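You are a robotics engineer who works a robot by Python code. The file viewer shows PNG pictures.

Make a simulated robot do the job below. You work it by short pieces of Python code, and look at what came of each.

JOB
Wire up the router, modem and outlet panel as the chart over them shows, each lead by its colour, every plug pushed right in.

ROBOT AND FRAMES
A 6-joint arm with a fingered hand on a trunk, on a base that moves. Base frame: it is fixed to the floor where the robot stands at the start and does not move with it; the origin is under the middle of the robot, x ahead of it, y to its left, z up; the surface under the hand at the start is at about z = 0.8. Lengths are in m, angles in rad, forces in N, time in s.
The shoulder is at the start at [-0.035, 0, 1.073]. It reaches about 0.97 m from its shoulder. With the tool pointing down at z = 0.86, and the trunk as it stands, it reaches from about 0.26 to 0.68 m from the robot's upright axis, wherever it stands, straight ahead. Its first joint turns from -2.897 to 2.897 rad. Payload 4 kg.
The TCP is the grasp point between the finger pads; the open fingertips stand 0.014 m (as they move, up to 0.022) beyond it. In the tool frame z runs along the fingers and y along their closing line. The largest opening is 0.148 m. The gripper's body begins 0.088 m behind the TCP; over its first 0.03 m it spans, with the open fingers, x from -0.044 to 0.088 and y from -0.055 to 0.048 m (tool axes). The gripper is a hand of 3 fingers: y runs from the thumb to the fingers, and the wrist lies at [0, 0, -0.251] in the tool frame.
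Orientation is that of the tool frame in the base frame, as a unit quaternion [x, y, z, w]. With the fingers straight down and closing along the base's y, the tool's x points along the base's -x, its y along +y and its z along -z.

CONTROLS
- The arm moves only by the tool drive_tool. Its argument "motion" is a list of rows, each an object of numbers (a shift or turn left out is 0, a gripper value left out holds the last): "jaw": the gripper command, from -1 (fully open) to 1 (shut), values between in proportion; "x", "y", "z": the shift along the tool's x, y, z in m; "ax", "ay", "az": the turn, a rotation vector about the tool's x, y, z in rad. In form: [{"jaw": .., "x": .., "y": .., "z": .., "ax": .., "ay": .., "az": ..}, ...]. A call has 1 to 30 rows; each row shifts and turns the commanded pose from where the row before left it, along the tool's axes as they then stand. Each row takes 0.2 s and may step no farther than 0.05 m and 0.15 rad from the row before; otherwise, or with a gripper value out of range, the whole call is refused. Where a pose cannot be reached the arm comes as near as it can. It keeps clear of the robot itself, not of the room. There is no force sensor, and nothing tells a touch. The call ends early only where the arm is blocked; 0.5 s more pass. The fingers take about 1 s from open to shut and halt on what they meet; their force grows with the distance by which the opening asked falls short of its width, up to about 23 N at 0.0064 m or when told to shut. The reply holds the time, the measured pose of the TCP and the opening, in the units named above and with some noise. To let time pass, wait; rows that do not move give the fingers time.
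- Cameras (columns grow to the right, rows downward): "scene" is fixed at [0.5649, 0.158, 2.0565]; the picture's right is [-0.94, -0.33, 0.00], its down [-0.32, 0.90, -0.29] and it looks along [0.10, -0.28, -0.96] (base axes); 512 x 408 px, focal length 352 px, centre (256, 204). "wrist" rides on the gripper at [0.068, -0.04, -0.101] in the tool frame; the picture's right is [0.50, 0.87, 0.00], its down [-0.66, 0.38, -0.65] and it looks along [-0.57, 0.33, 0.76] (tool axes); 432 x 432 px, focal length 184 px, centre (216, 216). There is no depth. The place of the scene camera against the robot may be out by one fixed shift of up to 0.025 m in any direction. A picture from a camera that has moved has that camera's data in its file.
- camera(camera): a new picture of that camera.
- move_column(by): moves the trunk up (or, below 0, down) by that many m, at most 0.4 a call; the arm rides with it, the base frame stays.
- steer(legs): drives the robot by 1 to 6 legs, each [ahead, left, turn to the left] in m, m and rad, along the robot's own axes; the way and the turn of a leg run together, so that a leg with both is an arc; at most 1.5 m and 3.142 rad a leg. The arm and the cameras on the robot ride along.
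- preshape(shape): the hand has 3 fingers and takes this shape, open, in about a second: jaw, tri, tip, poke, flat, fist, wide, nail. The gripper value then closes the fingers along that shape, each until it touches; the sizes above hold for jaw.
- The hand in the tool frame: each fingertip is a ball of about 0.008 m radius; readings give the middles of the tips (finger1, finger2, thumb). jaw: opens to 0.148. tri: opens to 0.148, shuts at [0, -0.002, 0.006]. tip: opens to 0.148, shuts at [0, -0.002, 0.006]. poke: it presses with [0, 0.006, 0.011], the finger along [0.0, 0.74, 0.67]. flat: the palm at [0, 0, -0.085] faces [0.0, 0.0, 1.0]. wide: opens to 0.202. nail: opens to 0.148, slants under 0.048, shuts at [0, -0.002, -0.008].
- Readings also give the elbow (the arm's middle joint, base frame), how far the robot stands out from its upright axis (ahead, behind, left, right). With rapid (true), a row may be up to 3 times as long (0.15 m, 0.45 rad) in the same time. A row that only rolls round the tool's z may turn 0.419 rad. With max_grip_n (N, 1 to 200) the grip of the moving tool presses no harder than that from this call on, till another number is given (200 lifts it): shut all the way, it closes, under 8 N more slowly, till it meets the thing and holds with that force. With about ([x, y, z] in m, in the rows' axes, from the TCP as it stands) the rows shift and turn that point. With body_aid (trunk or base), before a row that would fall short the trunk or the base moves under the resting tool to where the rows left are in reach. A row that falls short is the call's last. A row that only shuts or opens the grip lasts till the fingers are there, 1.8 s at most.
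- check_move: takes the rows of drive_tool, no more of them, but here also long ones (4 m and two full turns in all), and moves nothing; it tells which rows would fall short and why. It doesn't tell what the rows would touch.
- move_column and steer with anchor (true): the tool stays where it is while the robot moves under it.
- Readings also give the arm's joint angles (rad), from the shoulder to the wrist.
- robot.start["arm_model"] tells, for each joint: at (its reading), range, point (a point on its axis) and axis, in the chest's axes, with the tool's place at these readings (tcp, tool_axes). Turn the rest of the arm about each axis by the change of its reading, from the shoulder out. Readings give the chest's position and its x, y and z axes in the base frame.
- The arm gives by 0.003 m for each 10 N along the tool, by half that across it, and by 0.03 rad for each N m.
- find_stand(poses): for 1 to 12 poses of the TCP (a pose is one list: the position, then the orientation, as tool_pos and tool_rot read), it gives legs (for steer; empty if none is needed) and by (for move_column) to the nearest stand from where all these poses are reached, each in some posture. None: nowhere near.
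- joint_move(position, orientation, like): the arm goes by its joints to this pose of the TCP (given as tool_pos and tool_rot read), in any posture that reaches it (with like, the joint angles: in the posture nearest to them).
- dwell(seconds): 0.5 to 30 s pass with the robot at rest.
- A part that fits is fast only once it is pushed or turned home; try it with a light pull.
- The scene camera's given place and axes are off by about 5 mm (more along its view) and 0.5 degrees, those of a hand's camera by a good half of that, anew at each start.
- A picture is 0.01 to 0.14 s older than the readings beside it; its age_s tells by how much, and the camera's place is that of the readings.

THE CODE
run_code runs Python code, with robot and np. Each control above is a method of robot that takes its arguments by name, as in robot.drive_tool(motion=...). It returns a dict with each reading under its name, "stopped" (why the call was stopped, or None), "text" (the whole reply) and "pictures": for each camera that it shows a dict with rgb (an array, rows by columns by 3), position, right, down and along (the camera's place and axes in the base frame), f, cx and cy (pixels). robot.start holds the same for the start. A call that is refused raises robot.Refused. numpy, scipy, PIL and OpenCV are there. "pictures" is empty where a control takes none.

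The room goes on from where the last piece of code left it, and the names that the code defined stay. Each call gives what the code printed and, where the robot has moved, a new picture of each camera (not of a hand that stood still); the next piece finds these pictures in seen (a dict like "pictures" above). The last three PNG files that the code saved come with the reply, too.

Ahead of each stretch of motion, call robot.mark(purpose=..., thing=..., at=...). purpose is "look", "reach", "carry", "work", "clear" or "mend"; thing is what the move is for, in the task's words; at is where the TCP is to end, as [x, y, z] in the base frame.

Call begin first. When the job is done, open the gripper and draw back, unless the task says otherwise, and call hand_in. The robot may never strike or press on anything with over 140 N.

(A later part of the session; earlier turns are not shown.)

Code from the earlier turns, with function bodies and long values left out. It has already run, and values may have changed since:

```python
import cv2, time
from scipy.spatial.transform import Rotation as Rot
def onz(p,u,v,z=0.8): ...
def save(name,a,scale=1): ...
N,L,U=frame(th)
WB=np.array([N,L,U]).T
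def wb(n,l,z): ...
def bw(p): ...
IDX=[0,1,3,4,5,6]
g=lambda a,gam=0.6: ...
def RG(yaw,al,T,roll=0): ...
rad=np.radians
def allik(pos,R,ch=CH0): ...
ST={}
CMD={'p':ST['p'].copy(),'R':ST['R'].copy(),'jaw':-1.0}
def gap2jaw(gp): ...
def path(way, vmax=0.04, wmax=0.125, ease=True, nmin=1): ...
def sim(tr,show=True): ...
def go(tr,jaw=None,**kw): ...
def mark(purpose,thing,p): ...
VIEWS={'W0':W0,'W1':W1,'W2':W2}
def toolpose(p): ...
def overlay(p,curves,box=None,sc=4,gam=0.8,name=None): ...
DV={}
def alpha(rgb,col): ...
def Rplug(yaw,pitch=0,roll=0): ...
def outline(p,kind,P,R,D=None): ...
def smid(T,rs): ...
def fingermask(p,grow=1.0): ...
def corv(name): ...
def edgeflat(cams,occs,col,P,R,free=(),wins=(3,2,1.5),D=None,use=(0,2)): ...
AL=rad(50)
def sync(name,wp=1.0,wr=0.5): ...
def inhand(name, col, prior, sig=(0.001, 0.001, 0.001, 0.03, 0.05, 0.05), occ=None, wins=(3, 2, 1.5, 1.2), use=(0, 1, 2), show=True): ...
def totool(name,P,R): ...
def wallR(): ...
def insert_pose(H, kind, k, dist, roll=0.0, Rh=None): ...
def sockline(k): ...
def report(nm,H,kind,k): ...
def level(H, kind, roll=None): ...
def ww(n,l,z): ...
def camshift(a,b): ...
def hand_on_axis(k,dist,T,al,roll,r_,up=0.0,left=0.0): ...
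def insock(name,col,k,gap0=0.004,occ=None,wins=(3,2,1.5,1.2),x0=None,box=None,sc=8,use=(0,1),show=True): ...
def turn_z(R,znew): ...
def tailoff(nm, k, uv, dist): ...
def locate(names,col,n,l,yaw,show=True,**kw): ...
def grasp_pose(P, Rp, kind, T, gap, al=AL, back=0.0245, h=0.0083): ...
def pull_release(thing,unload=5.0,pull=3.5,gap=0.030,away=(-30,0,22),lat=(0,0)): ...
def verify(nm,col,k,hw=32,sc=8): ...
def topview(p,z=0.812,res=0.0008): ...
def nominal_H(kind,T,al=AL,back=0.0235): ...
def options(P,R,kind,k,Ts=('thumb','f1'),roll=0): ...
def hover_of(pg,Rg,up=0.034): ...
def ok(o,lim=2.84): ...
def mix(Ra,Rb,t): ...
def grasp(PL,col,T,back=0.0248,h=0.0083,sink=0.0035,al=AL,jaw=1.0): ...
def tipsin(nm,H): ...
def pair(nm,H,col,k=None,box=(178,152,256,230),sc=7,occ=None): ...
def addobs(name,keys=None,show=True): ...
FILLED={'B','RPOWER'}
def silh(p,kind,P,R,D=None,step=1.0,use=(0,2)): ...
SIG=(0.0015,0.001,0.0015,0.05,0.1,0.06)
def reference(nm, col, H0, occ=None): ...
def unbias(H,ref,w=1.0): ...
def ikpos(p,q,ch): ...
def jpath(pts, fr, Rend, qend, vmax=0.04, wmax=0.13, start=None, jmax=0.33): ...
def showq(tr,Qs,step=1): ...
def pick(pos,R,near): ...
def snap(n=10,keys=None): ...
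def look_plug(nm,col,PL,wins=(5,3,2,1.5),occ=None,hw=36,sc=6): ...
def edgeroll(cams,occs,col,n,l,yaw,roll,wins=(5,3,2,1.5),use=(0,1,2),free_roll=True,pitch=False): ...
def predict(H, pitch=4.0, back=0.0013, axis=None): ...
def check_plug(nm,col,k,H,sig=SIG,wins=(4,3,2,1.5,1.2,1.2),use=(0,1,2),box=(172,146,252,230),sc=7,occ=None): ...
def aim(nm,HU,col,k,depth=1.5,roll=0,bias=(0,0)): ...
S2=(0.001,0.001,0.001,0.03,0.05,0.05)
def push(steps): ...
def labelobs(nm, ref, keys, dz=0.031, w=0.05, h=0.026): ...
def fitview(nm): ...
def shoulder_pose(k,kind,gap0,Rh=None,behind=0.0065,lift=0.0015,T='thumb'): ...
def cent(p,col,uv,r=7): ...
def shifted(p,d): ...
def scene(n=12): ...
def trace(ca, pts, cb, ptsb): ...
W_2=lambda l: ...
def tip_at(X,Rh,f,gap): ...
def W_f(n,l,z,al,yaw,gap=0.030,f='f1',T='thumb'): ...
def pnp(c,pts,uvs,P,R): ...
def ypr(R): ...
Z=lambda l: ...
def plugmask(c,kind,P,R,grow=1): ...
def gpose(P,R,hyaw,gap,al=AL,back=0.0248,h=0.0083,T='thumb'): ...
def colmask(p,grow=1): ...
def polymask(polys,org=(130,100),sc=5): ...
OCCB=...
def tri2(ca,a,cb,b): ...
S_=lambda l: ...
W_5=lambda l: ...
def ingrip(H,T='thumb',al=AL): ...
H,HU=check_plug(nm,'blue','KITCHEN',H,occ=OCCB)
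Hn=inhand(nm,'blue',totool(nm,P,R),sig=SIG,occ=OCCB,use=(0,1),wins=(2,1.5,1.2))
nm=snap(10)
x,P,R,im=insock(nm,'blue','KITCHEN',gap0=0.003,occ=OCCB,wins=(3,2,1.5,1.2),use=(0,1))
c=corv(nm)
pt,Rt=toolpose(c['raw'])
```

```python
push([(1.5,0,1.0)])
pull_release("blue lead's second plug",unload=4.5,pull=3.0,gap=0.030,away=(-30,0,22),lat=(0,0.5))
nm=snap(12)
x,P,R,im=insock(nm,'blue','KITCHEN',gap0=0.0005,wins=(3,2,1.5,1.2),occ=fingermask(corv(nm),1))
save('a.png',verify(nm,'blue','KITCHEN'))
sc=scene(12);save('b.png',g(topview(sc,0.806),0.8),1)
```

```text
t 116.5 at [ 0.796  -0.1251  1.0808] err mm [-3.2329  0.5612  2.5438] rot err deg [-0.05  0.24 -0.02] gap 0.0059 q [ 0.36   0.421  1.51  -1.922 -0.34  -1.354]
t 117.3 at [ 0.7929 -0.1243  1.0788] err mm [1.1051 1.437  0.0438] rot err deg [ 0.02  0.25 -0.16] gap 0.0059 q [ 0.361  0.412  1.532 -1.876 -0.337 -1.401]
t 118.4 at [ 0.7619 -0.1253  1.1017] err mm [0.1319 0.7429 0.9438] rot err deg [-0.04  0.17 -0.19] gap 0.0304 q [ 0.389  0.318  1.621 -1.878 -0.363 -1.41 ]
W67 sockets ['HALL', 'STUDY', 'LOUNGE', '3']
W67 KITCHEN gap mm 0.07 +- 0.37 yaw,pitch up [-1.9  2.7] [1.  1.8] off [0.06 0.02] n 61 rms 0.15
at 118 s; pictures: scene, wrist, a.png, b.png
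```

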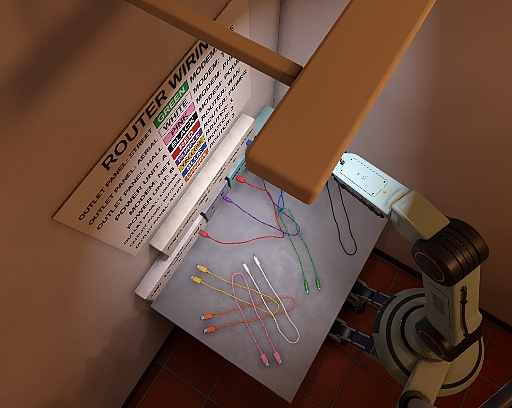

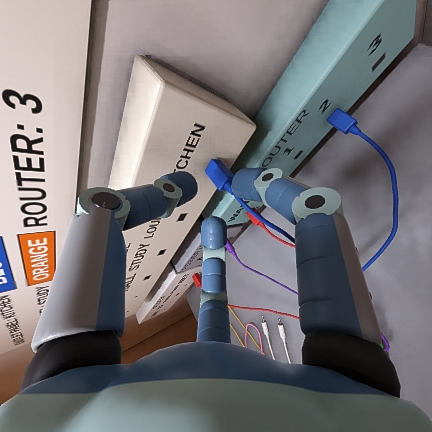

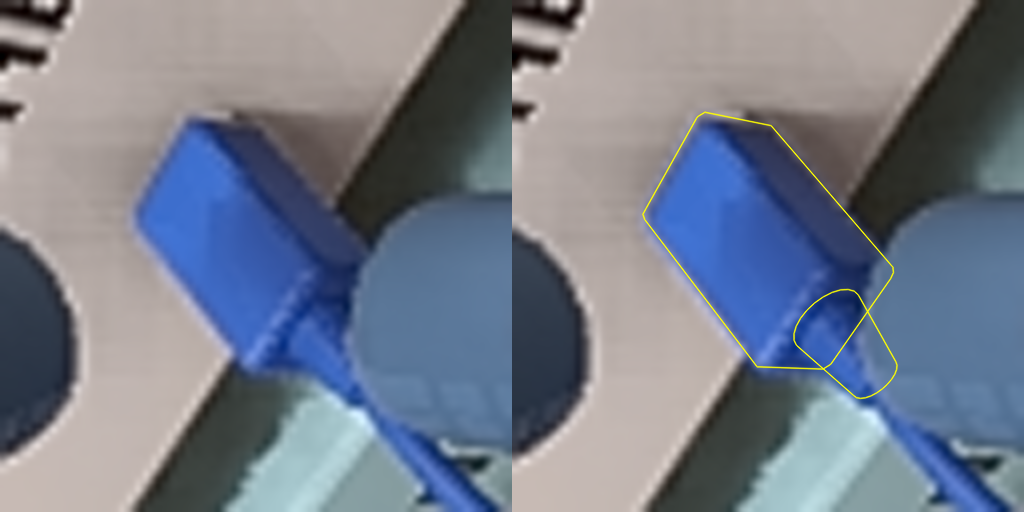

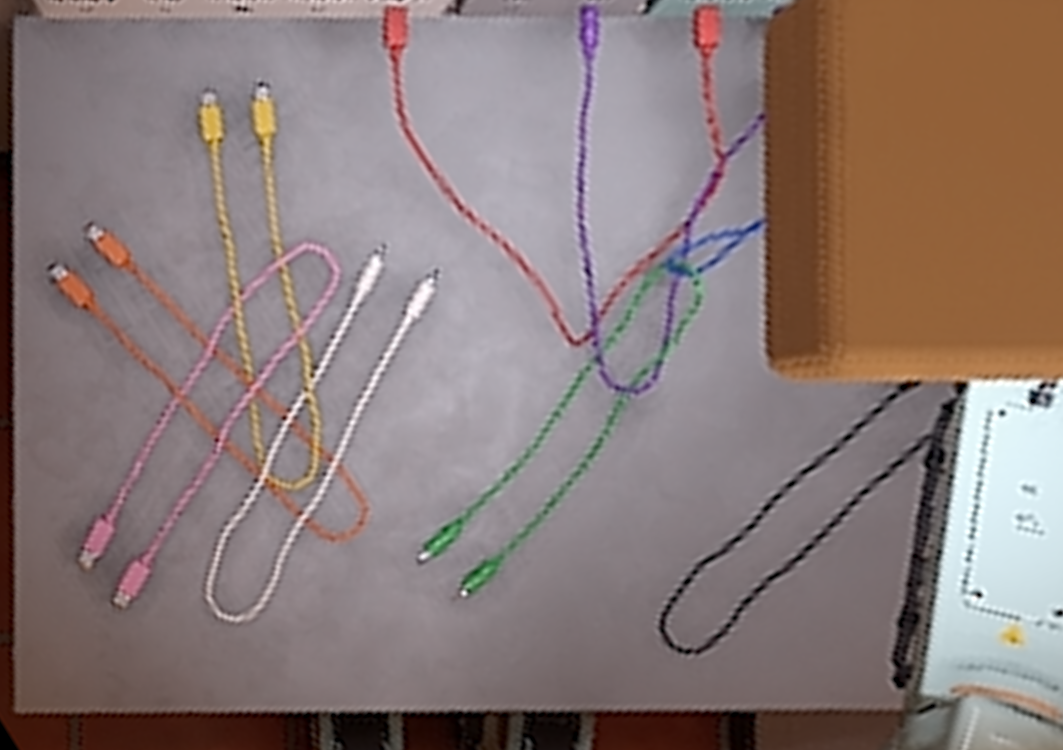

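```python
FILLED.add('KITCHEN')
PLk=(wb(0.561,-0.271,0.8064),Rplug(rad(-47)))
pg,Rg=grasp_pose(*PLk,'dc','thumb',0.03,back=0.0355)
print('grasp',bw(pg),[q[IDX].round(2).tolist() for q in allik(pg,Rg,ST['ch'])])
Hn=nominal_H('dc','thumb',back=0.034)
for k in ('A','MPOWER'):
    for ro in (0,-15,-30):
        Rh=wallR()@WB.T@RG(0,AL,'thumb',rad(ro));p_,_=insert_pose(Hn,'dc',k,0.0,Rh=Rh)
        print(k,ro,[q[IDX].round(2).tolist() for q in allik(p_,Rh,ST['ch'])])
ph=hover_of(pg,Rg,0.04)
qe=pick(ph,Rg,np.array([0,0,0,0,-2.5,0.7,-0.5]));print(qe[IDX])
tr,Qs=jpath([wb(0.715,-0.15,1.105),wb(0.60,-0.235,0.99),ph],[0.12,0.7,1.0],Rg,qe)
showq(tr,Qs)
```

```text
grasp [ 0.5388 -0.2472  0.8208] [[0.44, 0.61, 2.22, -2.76, 0.7, 0.01]]
A 0 [[-0.06, 0.51, 1.78, 0.25, -0.19, 2.92]]
A -15 [[-0.15, 0.53, 1.76, -2.14, 0.35, -1.11], [-0.15, 0.53, 1.76, 1.0, -0.35, 2.03]]
A -30 [[-0.23, 0.58, 1.73, -1.95, 0.57, -1.43], [-0.23, 0.58, 1.73, 1.19, -0.57, 1.71]]
MPOWER 0 [[-0.33, 0.57, 1.67, -1.96, 0.3, -1.0], [-0.33, 0.57, 1.67, 1.18, -0.3, 2.14]]
MPOWER -15 [[-0.41, 0.62, 1.61, -1.69, 0.51, -1.42], [-0.41, 0.62, 1.61, 1.46, -0.51, 1.72]]
MPOWER -30 [[-0.47, 0.69, 1.53, -1.62, 0.73, -1.65], [-0.47, 0.69, 1.53, 1.52, -0.73, 1.5]]
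[ 0.4855  0.4826  2.3094 -2.7973  0.6584  0.0098]
[ 0.4   0.27  1.68 -1.89 -0.32 -1.37] [ 0.743 -0.135  1.104] wrist [ 0.54 -0.12  1.25] z [ 0.8  -0.05 -0.59]
[ 0.4   0.2   1.78 -1.98 -0.22 -1.24] [ 0.71  -0.153  1.105] wrist [ 0.51 -0.12  1.26] z [ 0.78 -0.15 -0.61]
[ 0.4   0.17  1.85 -2.09 -0.11 -1.08] [ 0.685 -0.172  1.095] wrist [ 0.5  -0.11  1.25] z [ 0.75 -0.25 -0.62]
[ 0.4   0.17  1.92 -2.2   0.01 -0.9 ] [ 0.662 -0.192  1.074] wrist [ 0.49 -0.1   1.23] z [ 0.7  -0.35 -0.62]
[ 0.4   0.19  1.99 -2.31  0.14 -0.73] [ 0.641 -0.211  1.047] wrist [ 0.47 -0.1   1.2 ] z [ 0.66 -0.43 -0.61]
[ 0.41  0.22  2.06 -2.42  0.25 -0.57] [ 0.621 -0.226  1.018] wrist [ 0.46 -0.1   1.17] z [ 0.63 -0.49 -0.6 ]
[ 0.42  0.26  2.13 -2.52  0.36 -0.42] [ 0.599 -0.235  0.988] wrist [ 0.45 -0.1   1.14] z [ 0.6  -0.53 -0.6 ]
[ 0.43  0.3   2.19 -2.6   0.45 -0.29] [ 0.575 -0.241  0.958] wrist [ 0.43 -0.1   1.11] z [ 0.58 -0.55 -0.6 ]
[ 0.45  0.35  2.25 -2.68  0.53 -0.17] [ 0.554 -0.245  0.927] wrist [ 0.41 -0.1   1.08] z [ 0.56 -0.56 -0.6 ]
[ 0.47  0.41  2.28 -2.74  0.6  -0.07] [ 0.534 -0.248  0.894] wrist [ 0.4  -0.11  1.05] z [ 0.54 -0.57 -0.62]
[ 0.48  0.46  2.3  -2.78  0.64 -0.01] [ 0.52  -0.249  0.871] wrist [ 0.39 -0.11  1.03] z [ 0.53 -0.56 -0.64]
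[ 0.49  0.48  2.31 -2.8   0.66  0.01] [ 0.515 -0.25   0.861] wrist [ 0.38 -0.11  1.02] z [ 0.52 -0.56 -0.64]
at 118 s; pictures: none, as the robot has not moved
```

```python
mark("reach","black lead's plug",pg)
go(tr,jaw=gap2jaw(0.030))
nm=snap(12);print(nm)
save('a.png',overlay(corv(nm),[],(130,80,340,290),5,gam=0.6))
```

```text
t 121.2 at [ 0.5128 -0.2485  0.8601] err mm [-2.0721  1.089  -0.6802] rot err deg [ 0.16  0.03 -0.03] gap 0.0316 q [ 0.487  0.478  2.316 -2.801  0.66   0.014]
W68 sockets ['1', '3']
W68
at 121 s; pictures: scene, wrist, a.png
```

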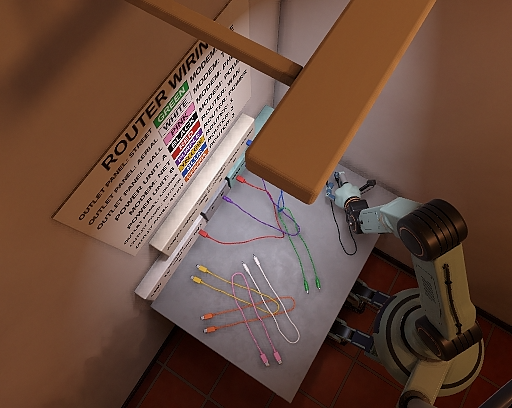

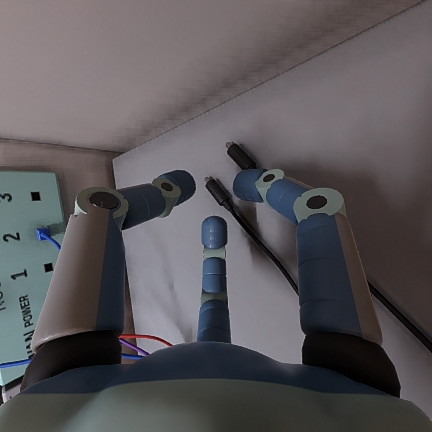

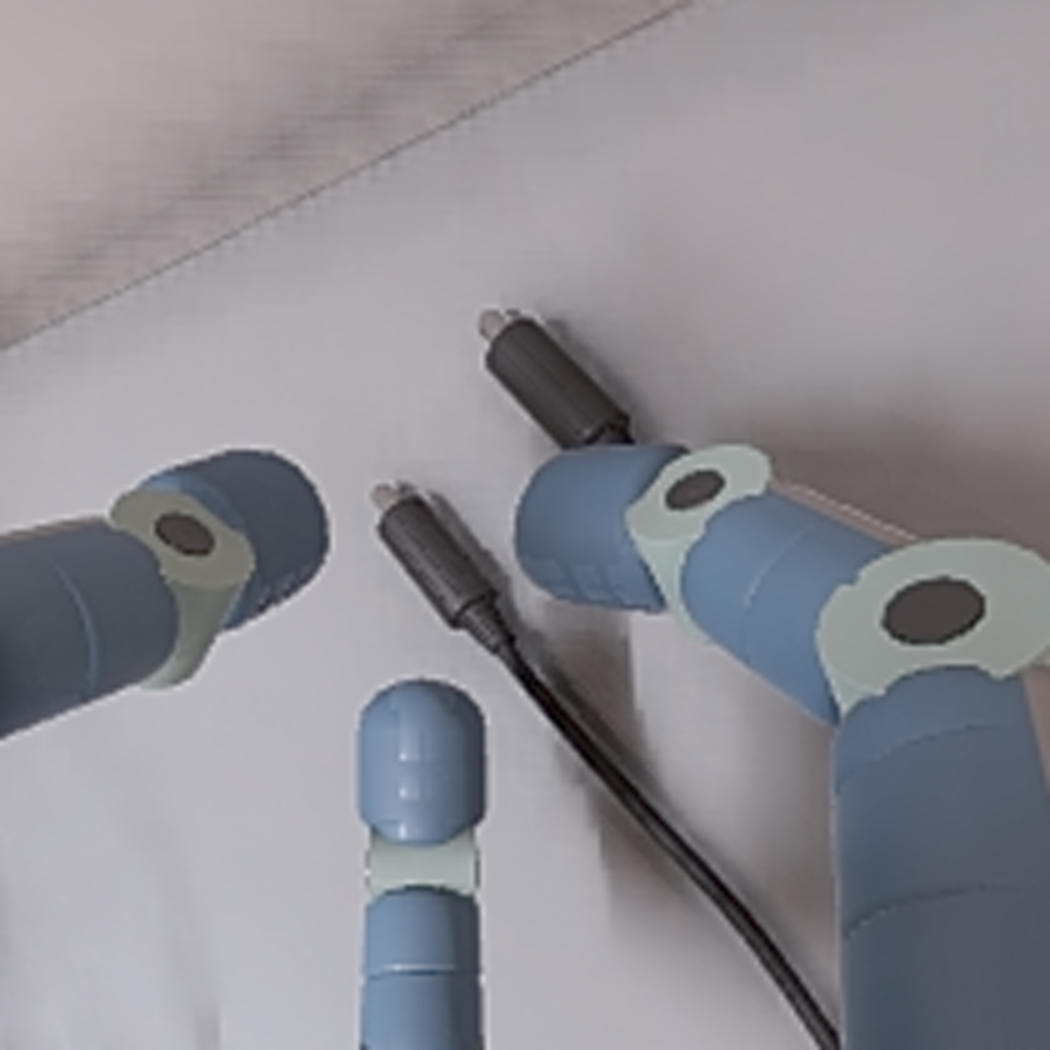

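```python
c=corv(nm);print(c['rgb'][190,216].round(),c['rgb'][157,240].round(),c['rgb'][190,200].round(),c['rgb'][210,232].round())
_alpha=alpha;BLK=[72,22];WHT=[185,30]
def alpha(rgb,col):
    m=rgb.mean(-1)
    if col=='black': return np.clip((BLK[0]-m)/BLK[1],0,1)
    if col=='white': return np.clip((m-WHT[0])/WHT[1],0,1)
    return _alpha(rgb,col)
occ=colmask(c,1)
for uv in ((210,182),(231.5,147)): print(bw(onz(c,*uv,0.8064)))
X=bw(onz(c,210,182,0.8064));K1=edgeflat([c],[occ],'black',wb(X[0],X[1],0.8064),Rplug(rad(-47)),use=(0,1,2),wins=(4,3,2,1.5))[:2]
X=bw(onz(c,231.5,147,0.8064));K2=edgeflat([c],[occ],'black',wb(X[0],X[1],0.8064),Rplug(rad(-47)),use=(0,1,2),wins=(4,3,2,1.5))[:2]
box=(195,130,275,225)
save('a.png',np.hstack([overlay(c,[],box,8,gam=0.6),overlay(c,outline(c,'dc',*K1)+outline(c,'dc',*K2),box,8,gam=0.6)]))
for uv in ((130,150),(200,114),(268,80),(340,44),(420,4),(113,158)): print('edge',bw(onz(c,*uv,0.8)))
```

```text
[33. 30. 32.] [26. 23. 24.] [139. 136. 144.] [8. 6. 8.]
[ 0.5671 -0.2718  0.8064]
[ 0.5361 -0.3015  0.8064]
black front [ 0.5671 -0.2703  0.8064] yaw -47.1 table 0.8 {} rms px 0.15 [80]
black front [ 0.5353 -0.2995  0.8064] yaw -47.0 table 0.8 {} rms px 0.13 [60]
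edge [ 0.7603 -0.3459  0.8   ]
edge [ 0.5811 -0.3475  0.8   ]
edge [ 0.5005 -0.3475  0.8   ]
edge [ 0.4515 -0.3475  0.8   ]
edge [ 0.4173 -0.3475  0.8   ]
edge [ 0.8406 -0.3465  0.8   ]
at 121 s; pictures: a.png
```

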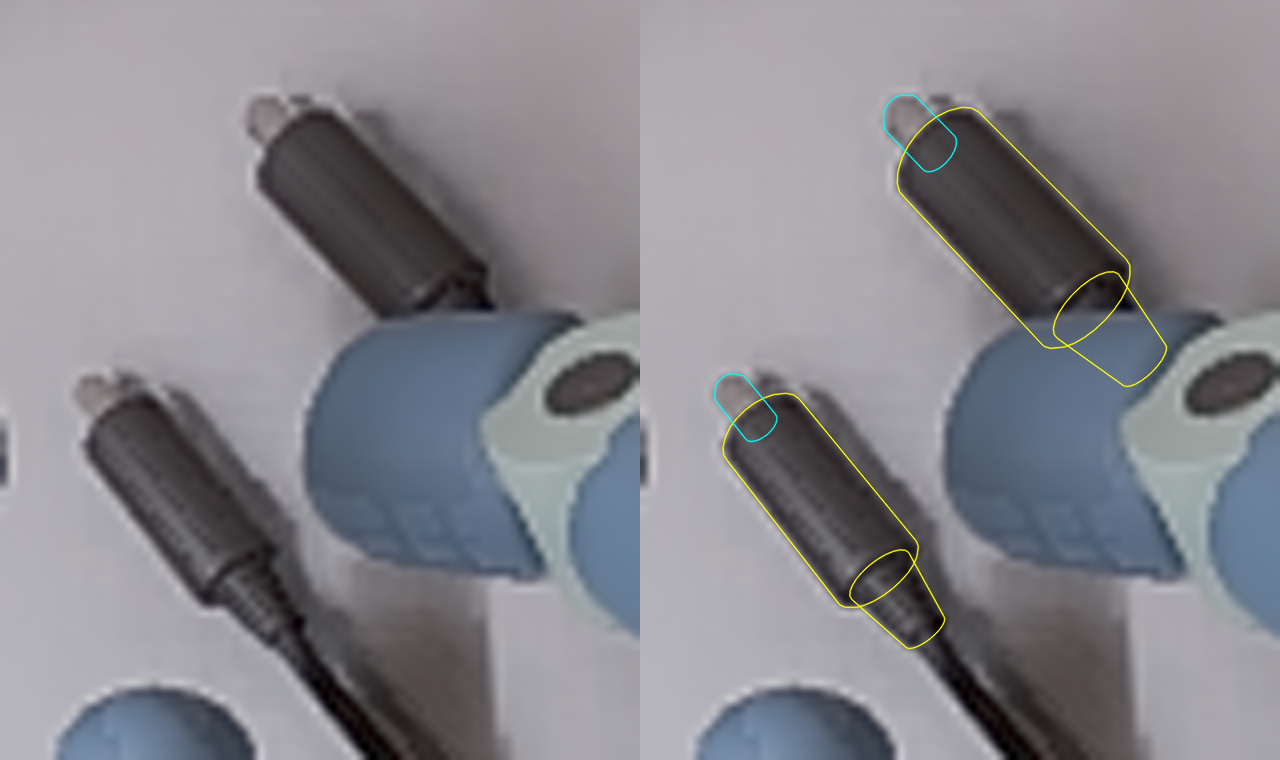

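```python
sync(nm,1.0,0.5)
pg,Rg=grasp_pose(*K1,'dc','thumb',0.03,back=0.0350)
if ok(sim([(pg,Rg),(pg-U*0.004,Rg)])):
    grasp(K1,'black','thumb',back=0.0350,h=0.0082,sink=0.004)
    nm=snap(10);print(nm)
    c=corv(nm)
    save('a.png',np.hstack([overlay(c,[],(160,130,280,250),6,gam=0.55),overlay(c,outline(c,'dc',*K1),(160,130,280,250),6,gam=0.55)]))
```

```text
sync mm [-2.0129 -0.0687 -0.5851] deg [0.1 0.  0. ]
[[ 0.43  0.62  2.2  -2.74  0.69 -0.    0.    0.55 -0.25  0.82  0.41 -0.11  0.98]
 [ 0.43  0.63  2.2  -2.74  0.7   0.    0.    0.55 -0.25  0.82  0.41 -0.11  0.98]]
t 122.8 at [ 0.5468 -0.2465  0.8178] err mm [1.5798 0.2741 1.1198] rot err deg [ 0.02 -0.04  0.13] gap 0.0118 q [ 0.433  0.621  2.197 -2.738  0.688  0.   ]
[[ 0.0126  0.0059  0.006 ]
 [-0.0118  0.0057  0.006 ]
 [ 0.     -0.0137  0.0054]]
W69 sockets []
W69
at 123 s; pictures: scene, wrist, a.png
```

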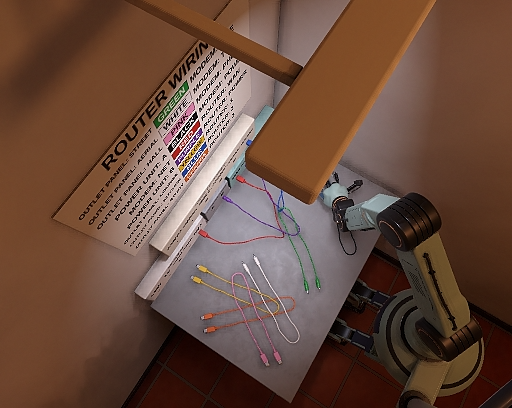

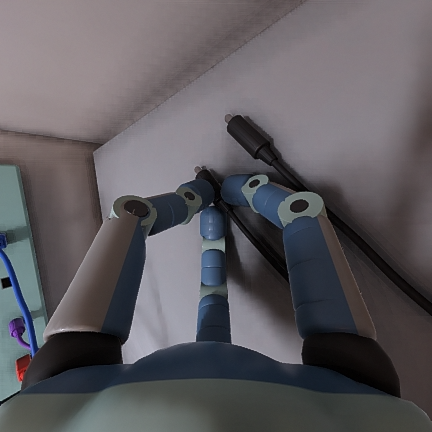

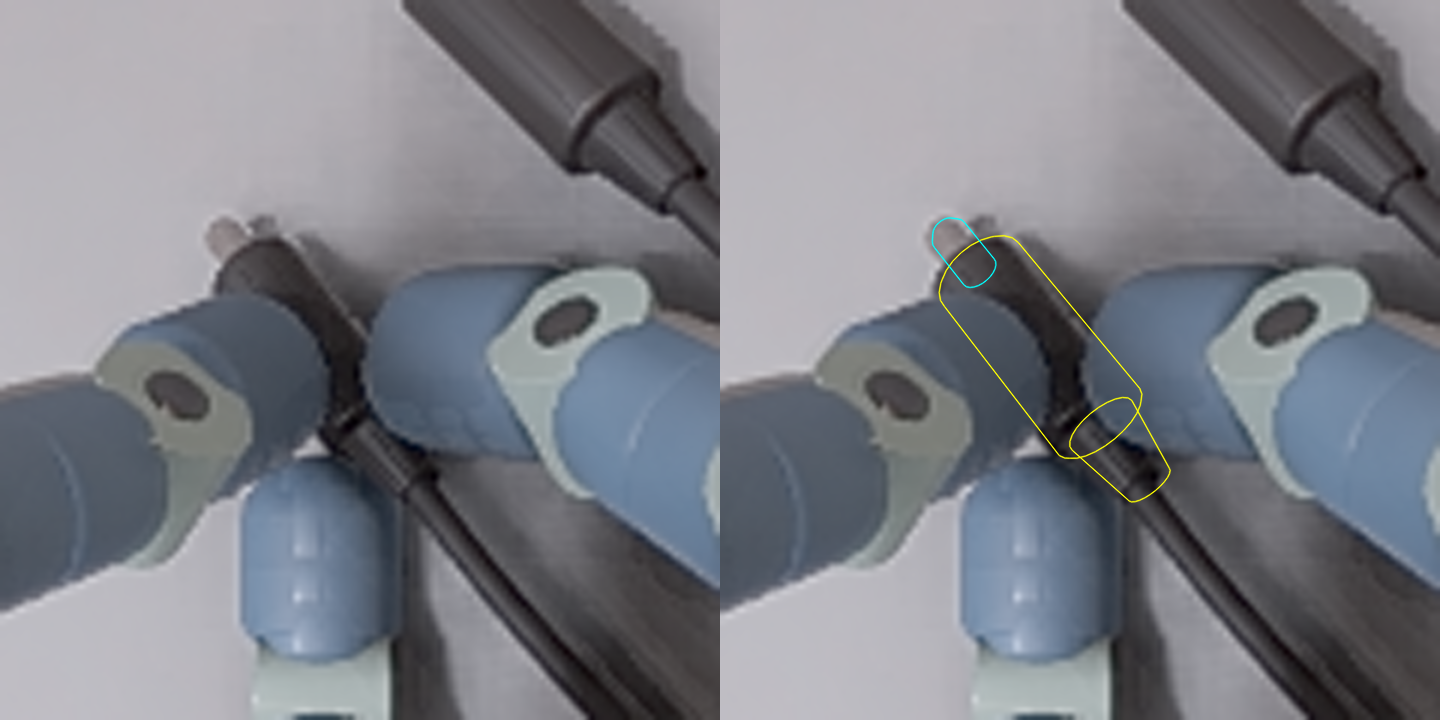

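```python
occ=colmask(c,1)
REF=reference(nm,'black',totool(nm,*K1),occ);ingrip(REF['flat'])
H=predict(REF['flat'],pitch=2.0,back=-0.002)
def round_pose(H,kind,k,dist,roll):
    Rh=wallR()@WB.T@RG(0,AL,'thumb',rad(roll));a=Rh@H[1][:,0];n=wallR()[:,0];v=np.cross(a,n)
    Rh=Rot.from_rotvec(v/max(np.linalg.norm(v),1e-9)*np.arcsin(np.linalg.norm(v))).as_matrix()@Rh
    return insert_pose(H,kind,k,dist,Rh=Rh)
pi_,Ri=round_pose(H,'dc','A',0.015,-20);print(bw(pi_))
R0=CMD['R'];p0=CMD['p']
way=[(p0+U*0.03,R0),(wb(0.55,-0.20,0.92),mix(R0,Ri,0.15)),(wb(0.575,-0.02,0.955),mix(R0,Ri,0.6)),(pi_+ww(-60,-8,8),mix(R0,Ri,0.97)),(pi_,Ri)]
tr=path(way,vmax=0.04);o=sim(tr)
if ok(o):
    mark("carry","black lead's plug to power unit socket A",pi_)
    go(tr);print(ST['tips'])
    nm=snap(12);print(nm)
    H,HU=check_plug(nm,'black','A',H,sig=S2,wins=(5,4,3,2,1.5,1.2));ingrip(HU)
    sc=scene(8);save('b.png',g(topview(sc,0.806),0.8),1)
```

```text
black front [ 0.5684 -0.2705  0.8064] yaw -47.2 table 0.8 {} rms px 0.18 [59]
in hand: shift mm [-0.2  -0.1   0.18] roll,pitchdown,yaw deg [-0.1 -0.2 -0.2] n 61 rms px 0.18
plug vs hand: yaw,pitch up,roll [-0.3  0.1 -0. ]  S in plug frame mm [-33.6  -0.    1.2]  tips [[-31.8, -12.6, 2.9], [-31.8, 11.8, 3.0], [-19.7, 0.0, 18.3]]
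[0.7562 0.0949 0.9354]
[[ 0.44  0.57  2.21 -2.72  0.65 -0.02  0.    0.55 -0.25  0.84  0.41 -0.11  1.  ]
 [ 0.44  0.46  2.25 -2.72  0.6  -0.08  0.    0.55 -0.24  0.88  0.41 -0.1   1.04]
 [ 0.39  0.35  2.3  -2.67  0.56 -0.17  0.    0.55 -0.21  0.91  0.41 -0.08  1.07]
 [ 0.34  0.3   2.34 -2.65  0.56 -0.23  0.    0.55 -0.18  0.93  0.4  -0.06  1.08]
 [ 0.26  0.25  2.38 -2.6   0.58 -0.3   0.    0.55 -0.15  0.94  0.4  -0.03  1.09]
 [ 0.16  0.21  2.41 -2.53  0.61 -0.39  0.    0.56 -0.11  0.95  0.39  0.01  1.1 ]
 [ 0.06  0.19  2.43 -2.45  0.63 -0.48  0.    0.56 -0.06  0.95  0.39  0.04  1.1 ]
 [-0.03  0.19  2.42 -2.4   0.65 -0.56  0.    0.57 -0.03  0.95  0.39  0.07  1.1 ]
 [-0.09  0.21  2.38 -2.37  0.65 -0.63  0.    0.59  0.    0.95  0.4   0.09  1.1 ]
 [-0.15  0.25  2.31 -2.33  0.64 -0.71  0.    0.61  0.03  0.95  0.43  0.11  1.1 ]
 [-0.18  0.31  2.21 -2.31  0.61 -0.8   0.    0.65  0.06  0.95  0.45  0.13  1.09]
 [-0.19  0.37  2.1  -2.31  0.56 -0.89  0.    0.68  0.08  0.95  0.49  0.14  1.09]
 [-0.19  0.44  1.98 -2.28  0.51 -0.97  0.    0.72  0.09  0.94  0.52  0.14  1.09]
 [-0.18  0.49  1.88 -2.24  0.48 -1.04  0.    0.74  0.09  0.94  0.55  0.15  1.08]
 [-0.17  0.52  1.84 -2.22  0.46 -1.07  0.    0.76  0.09  0.94  0.56  0.15  1.08]]
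t 126.7 at [0.758  0.0983 0.9352] err mm [ 1.7788  3.4318 -0.246 ] rot err deg [-0.1   0.    0.01] gap 0.0 q [-0.18   0.517  1.827 -2.199  0.459 -1.089]
[[ 0.005   0.005   0.0053]
 [-0.0044  0.0053  0.0062]
 [ 0.0005 -0.0041  0.0053]]
W70 sockets ['A']
W70
in hand: shift mm [-0.64 -0.07 -0.61] roll,pitchdown,yaw deg [-0.   1.   0.1] n 5 rms px 0.4
W70 tip-socket mm (in,left,up) [-14.39   1.17  -1.16] yaw,pitch up,roll deg [ -0.2  -1.4 -20.1]
plug vs hand: yaw,pitch up,roll [-0.1 -3.1  0.1]  S in plug frame mm [-35.1  -0.    1.6]  tips [[-33.6, -5.0, 4.5], [-33.0, 4.4, 3.7], [-28.1, -0.5, 11.8]]
at 127 s; pictures: scene, wrist, a.png, b.png
```

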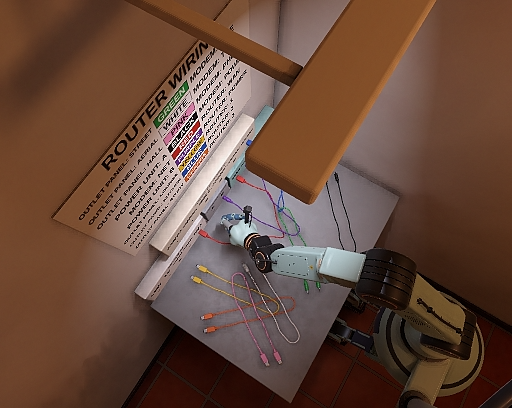

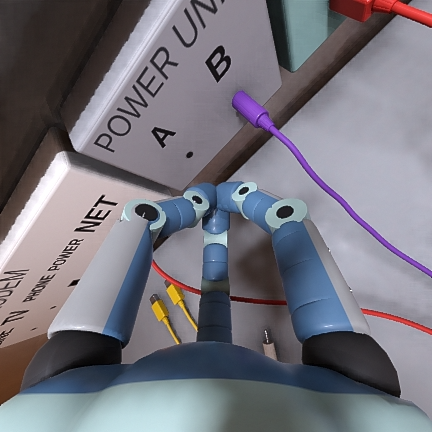

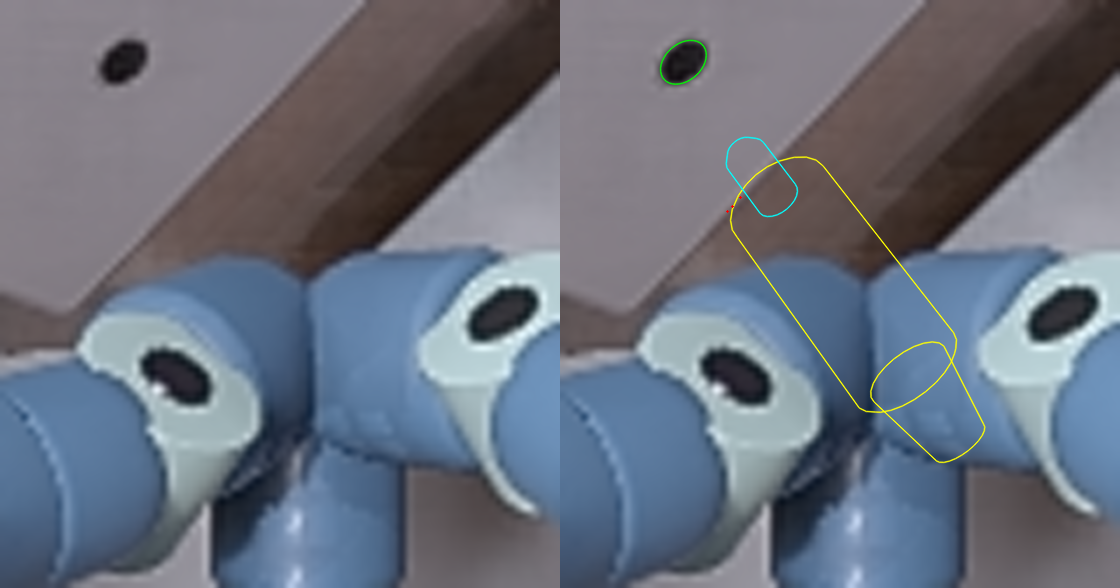

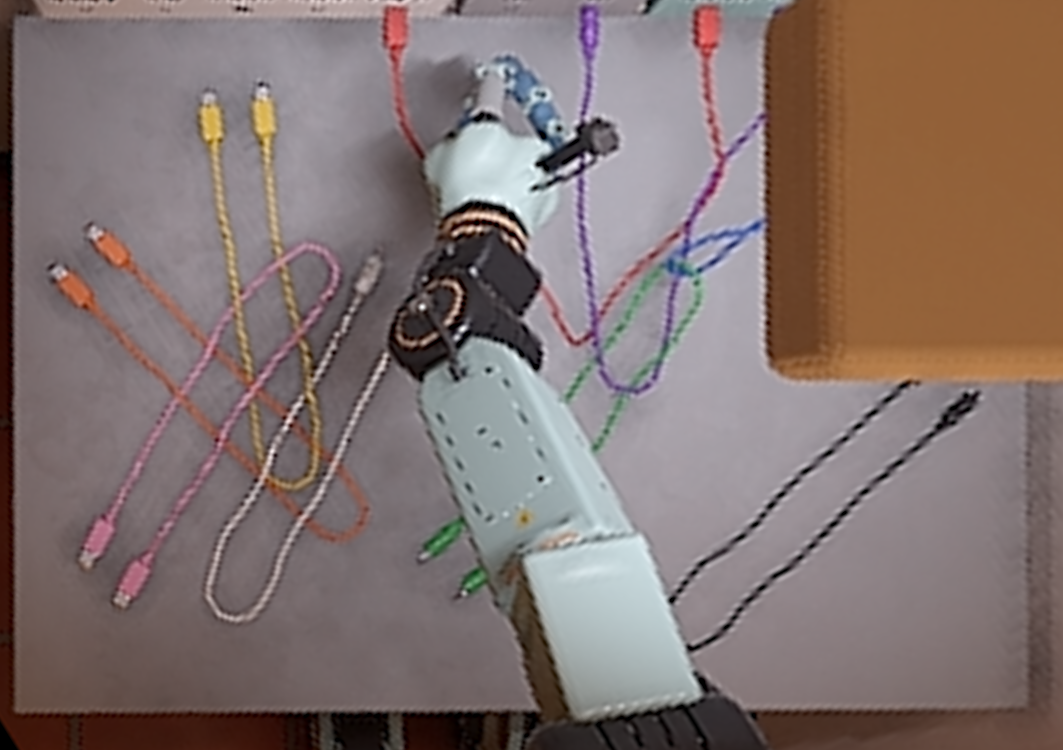

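```python
pg,Rg=grasp_pose(*K1,'dc','thumb',0.03,back=0.035)
ph=hover_of(pg,Rg,0.034)
R0=CMD['R']
way=[(CMD['p']+ww(-60,-8,10),mix(R0,Rg,0.05)),(wb(0.575,-0.02,0.955),mix(R0,Rg,0.45)),(wb(0.53,-0.20,0.905),mix(R0,Rg,0.9)),(ph,Rg)]
tr=path(way,vmax=0.042);o=sim(tr,False)
if ok(o):
    mark("mend","black lead's plug, slipped from the grip",pg)
    go(tr,jaw=gap2jaw(0.030))
    nm=snap(12);print(nm)
    K1n=look_plug(nm,'black',K1,wins=(6,4,3,2,1.5))
```

```text
t 129.8 at [ 0.5273 -0.2495  0.8556] err mm [ 2.3437 -0.6603  0.8198] rot err deg [-0.21 -0.04  0.06] gap 0.03 q [ 0.468  0.508  2.274 -2.766  0.654 -0.009]
W71 sockets ['1', '3']
W71
black front [ 0.5699 -0.2721  0.8064] yaw -48.0 table 0.8 {} rms px 0.15 [69]
at 130 s; pictures: scene, wrist, a.png
```

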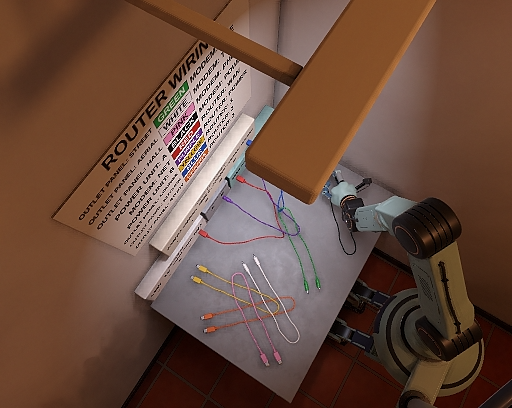

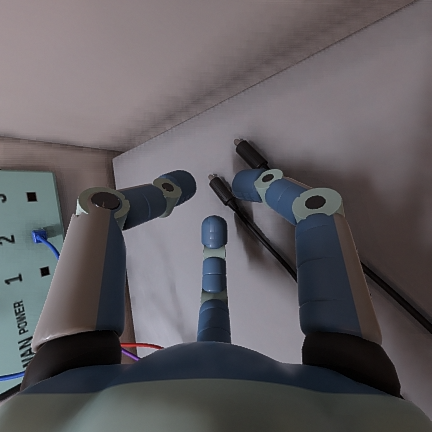

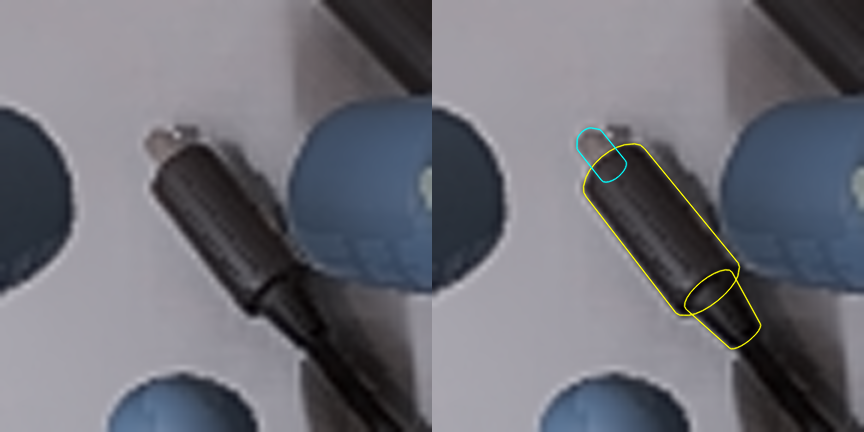

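```python
K1=K1n;sync(nm,1.0,0.5)
def grasp_round(PL,col,back=0.035,h=0.0077,sink=0.004,gap=0.005,al=AL,hyaw=None):
    yaw=np.degrees(np.arctan2(PL[1][:,0]@L,PL[1][:,0]@N)) if hyaw is None else hyaw
    pg,Rg=gpose(*PL,yaw,0.030,al=al,back=back,h=h);d=CMD['p']-pg;d[2]=0
    tr=[(pg+d*0.25+U*0.022,Rg),(pg+U*0.009,Rg),(pg+U*0.002,Rg),(pg,Rg),(pg-U*sink,Rg),(pg-U*sink,Rg)]
    if not ok(sim(tr,False)): return False
    mark("reach",col+" lead's plug",pg);go(tr,jaw=[None]*4+[gap2jaw(gap)]*2);print(ST['tips']);return True
if grasp_round(K1,'black'):
    nm=snap(10);print(nm)
    c=corv(nm);occ=colmask(c,1);pt,Rt=toolpose(c['raw']);print(bw(pt-CMD['p'])*1000)
    REF=reference(nm,'black',totool(nm,*K1),occ);ingrip(REF['flat'])
    save('a.png',np.hstack([overlay(VIEWS['W69'],[],(170,140,270,240),7,gam=0.55),overlay(c,[],(170,140,270,240),7,gam=0.55)]))
```

```text
sync mm [ 1.9148 -1.384  -0.2524] deg [-0.2  -0.07  0.04]
t 131.5 at [ 0.5481 -0.2465  0.8167] err mm [-0.3962  1.8285  0.5198] rot err deg [0.26 0.05 0.05] gap 0.0094 q [ 0.428  0.625  2.187 -2.71   0.681 -0.01 ]
[[ 0.0095  0.0033  0.0037]
 [-0.0095  0.0024  0.0042]
 [-0.0002 -0.0055  0.0032]]
W72 sockets []
W72
[-1.5161  0.5476  0.5828]
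black front [ 0.5738 -0.2736  0.8064] yaw -45.8 table 0.8 {} rms px 0.18 [49]
in hand: shift mm [ 0.38  0.16 -0.43] roll,pitchdown,yaw deg [ 0.1 -0.1  0.2] n 49 rms px 0.18
plug vs hand: yaw,pitch up,roll [ 2.2  0.2 -0.1]  S in plug frame mm [-38.1  -1.2   0.4]  tips [[-36.9, -10.8, 5.5], [-35.2, 8.2, 5.9], [-31.2, -1.3, 12.5]]
at 131 s; pictures: scene, wrist, a.png
```

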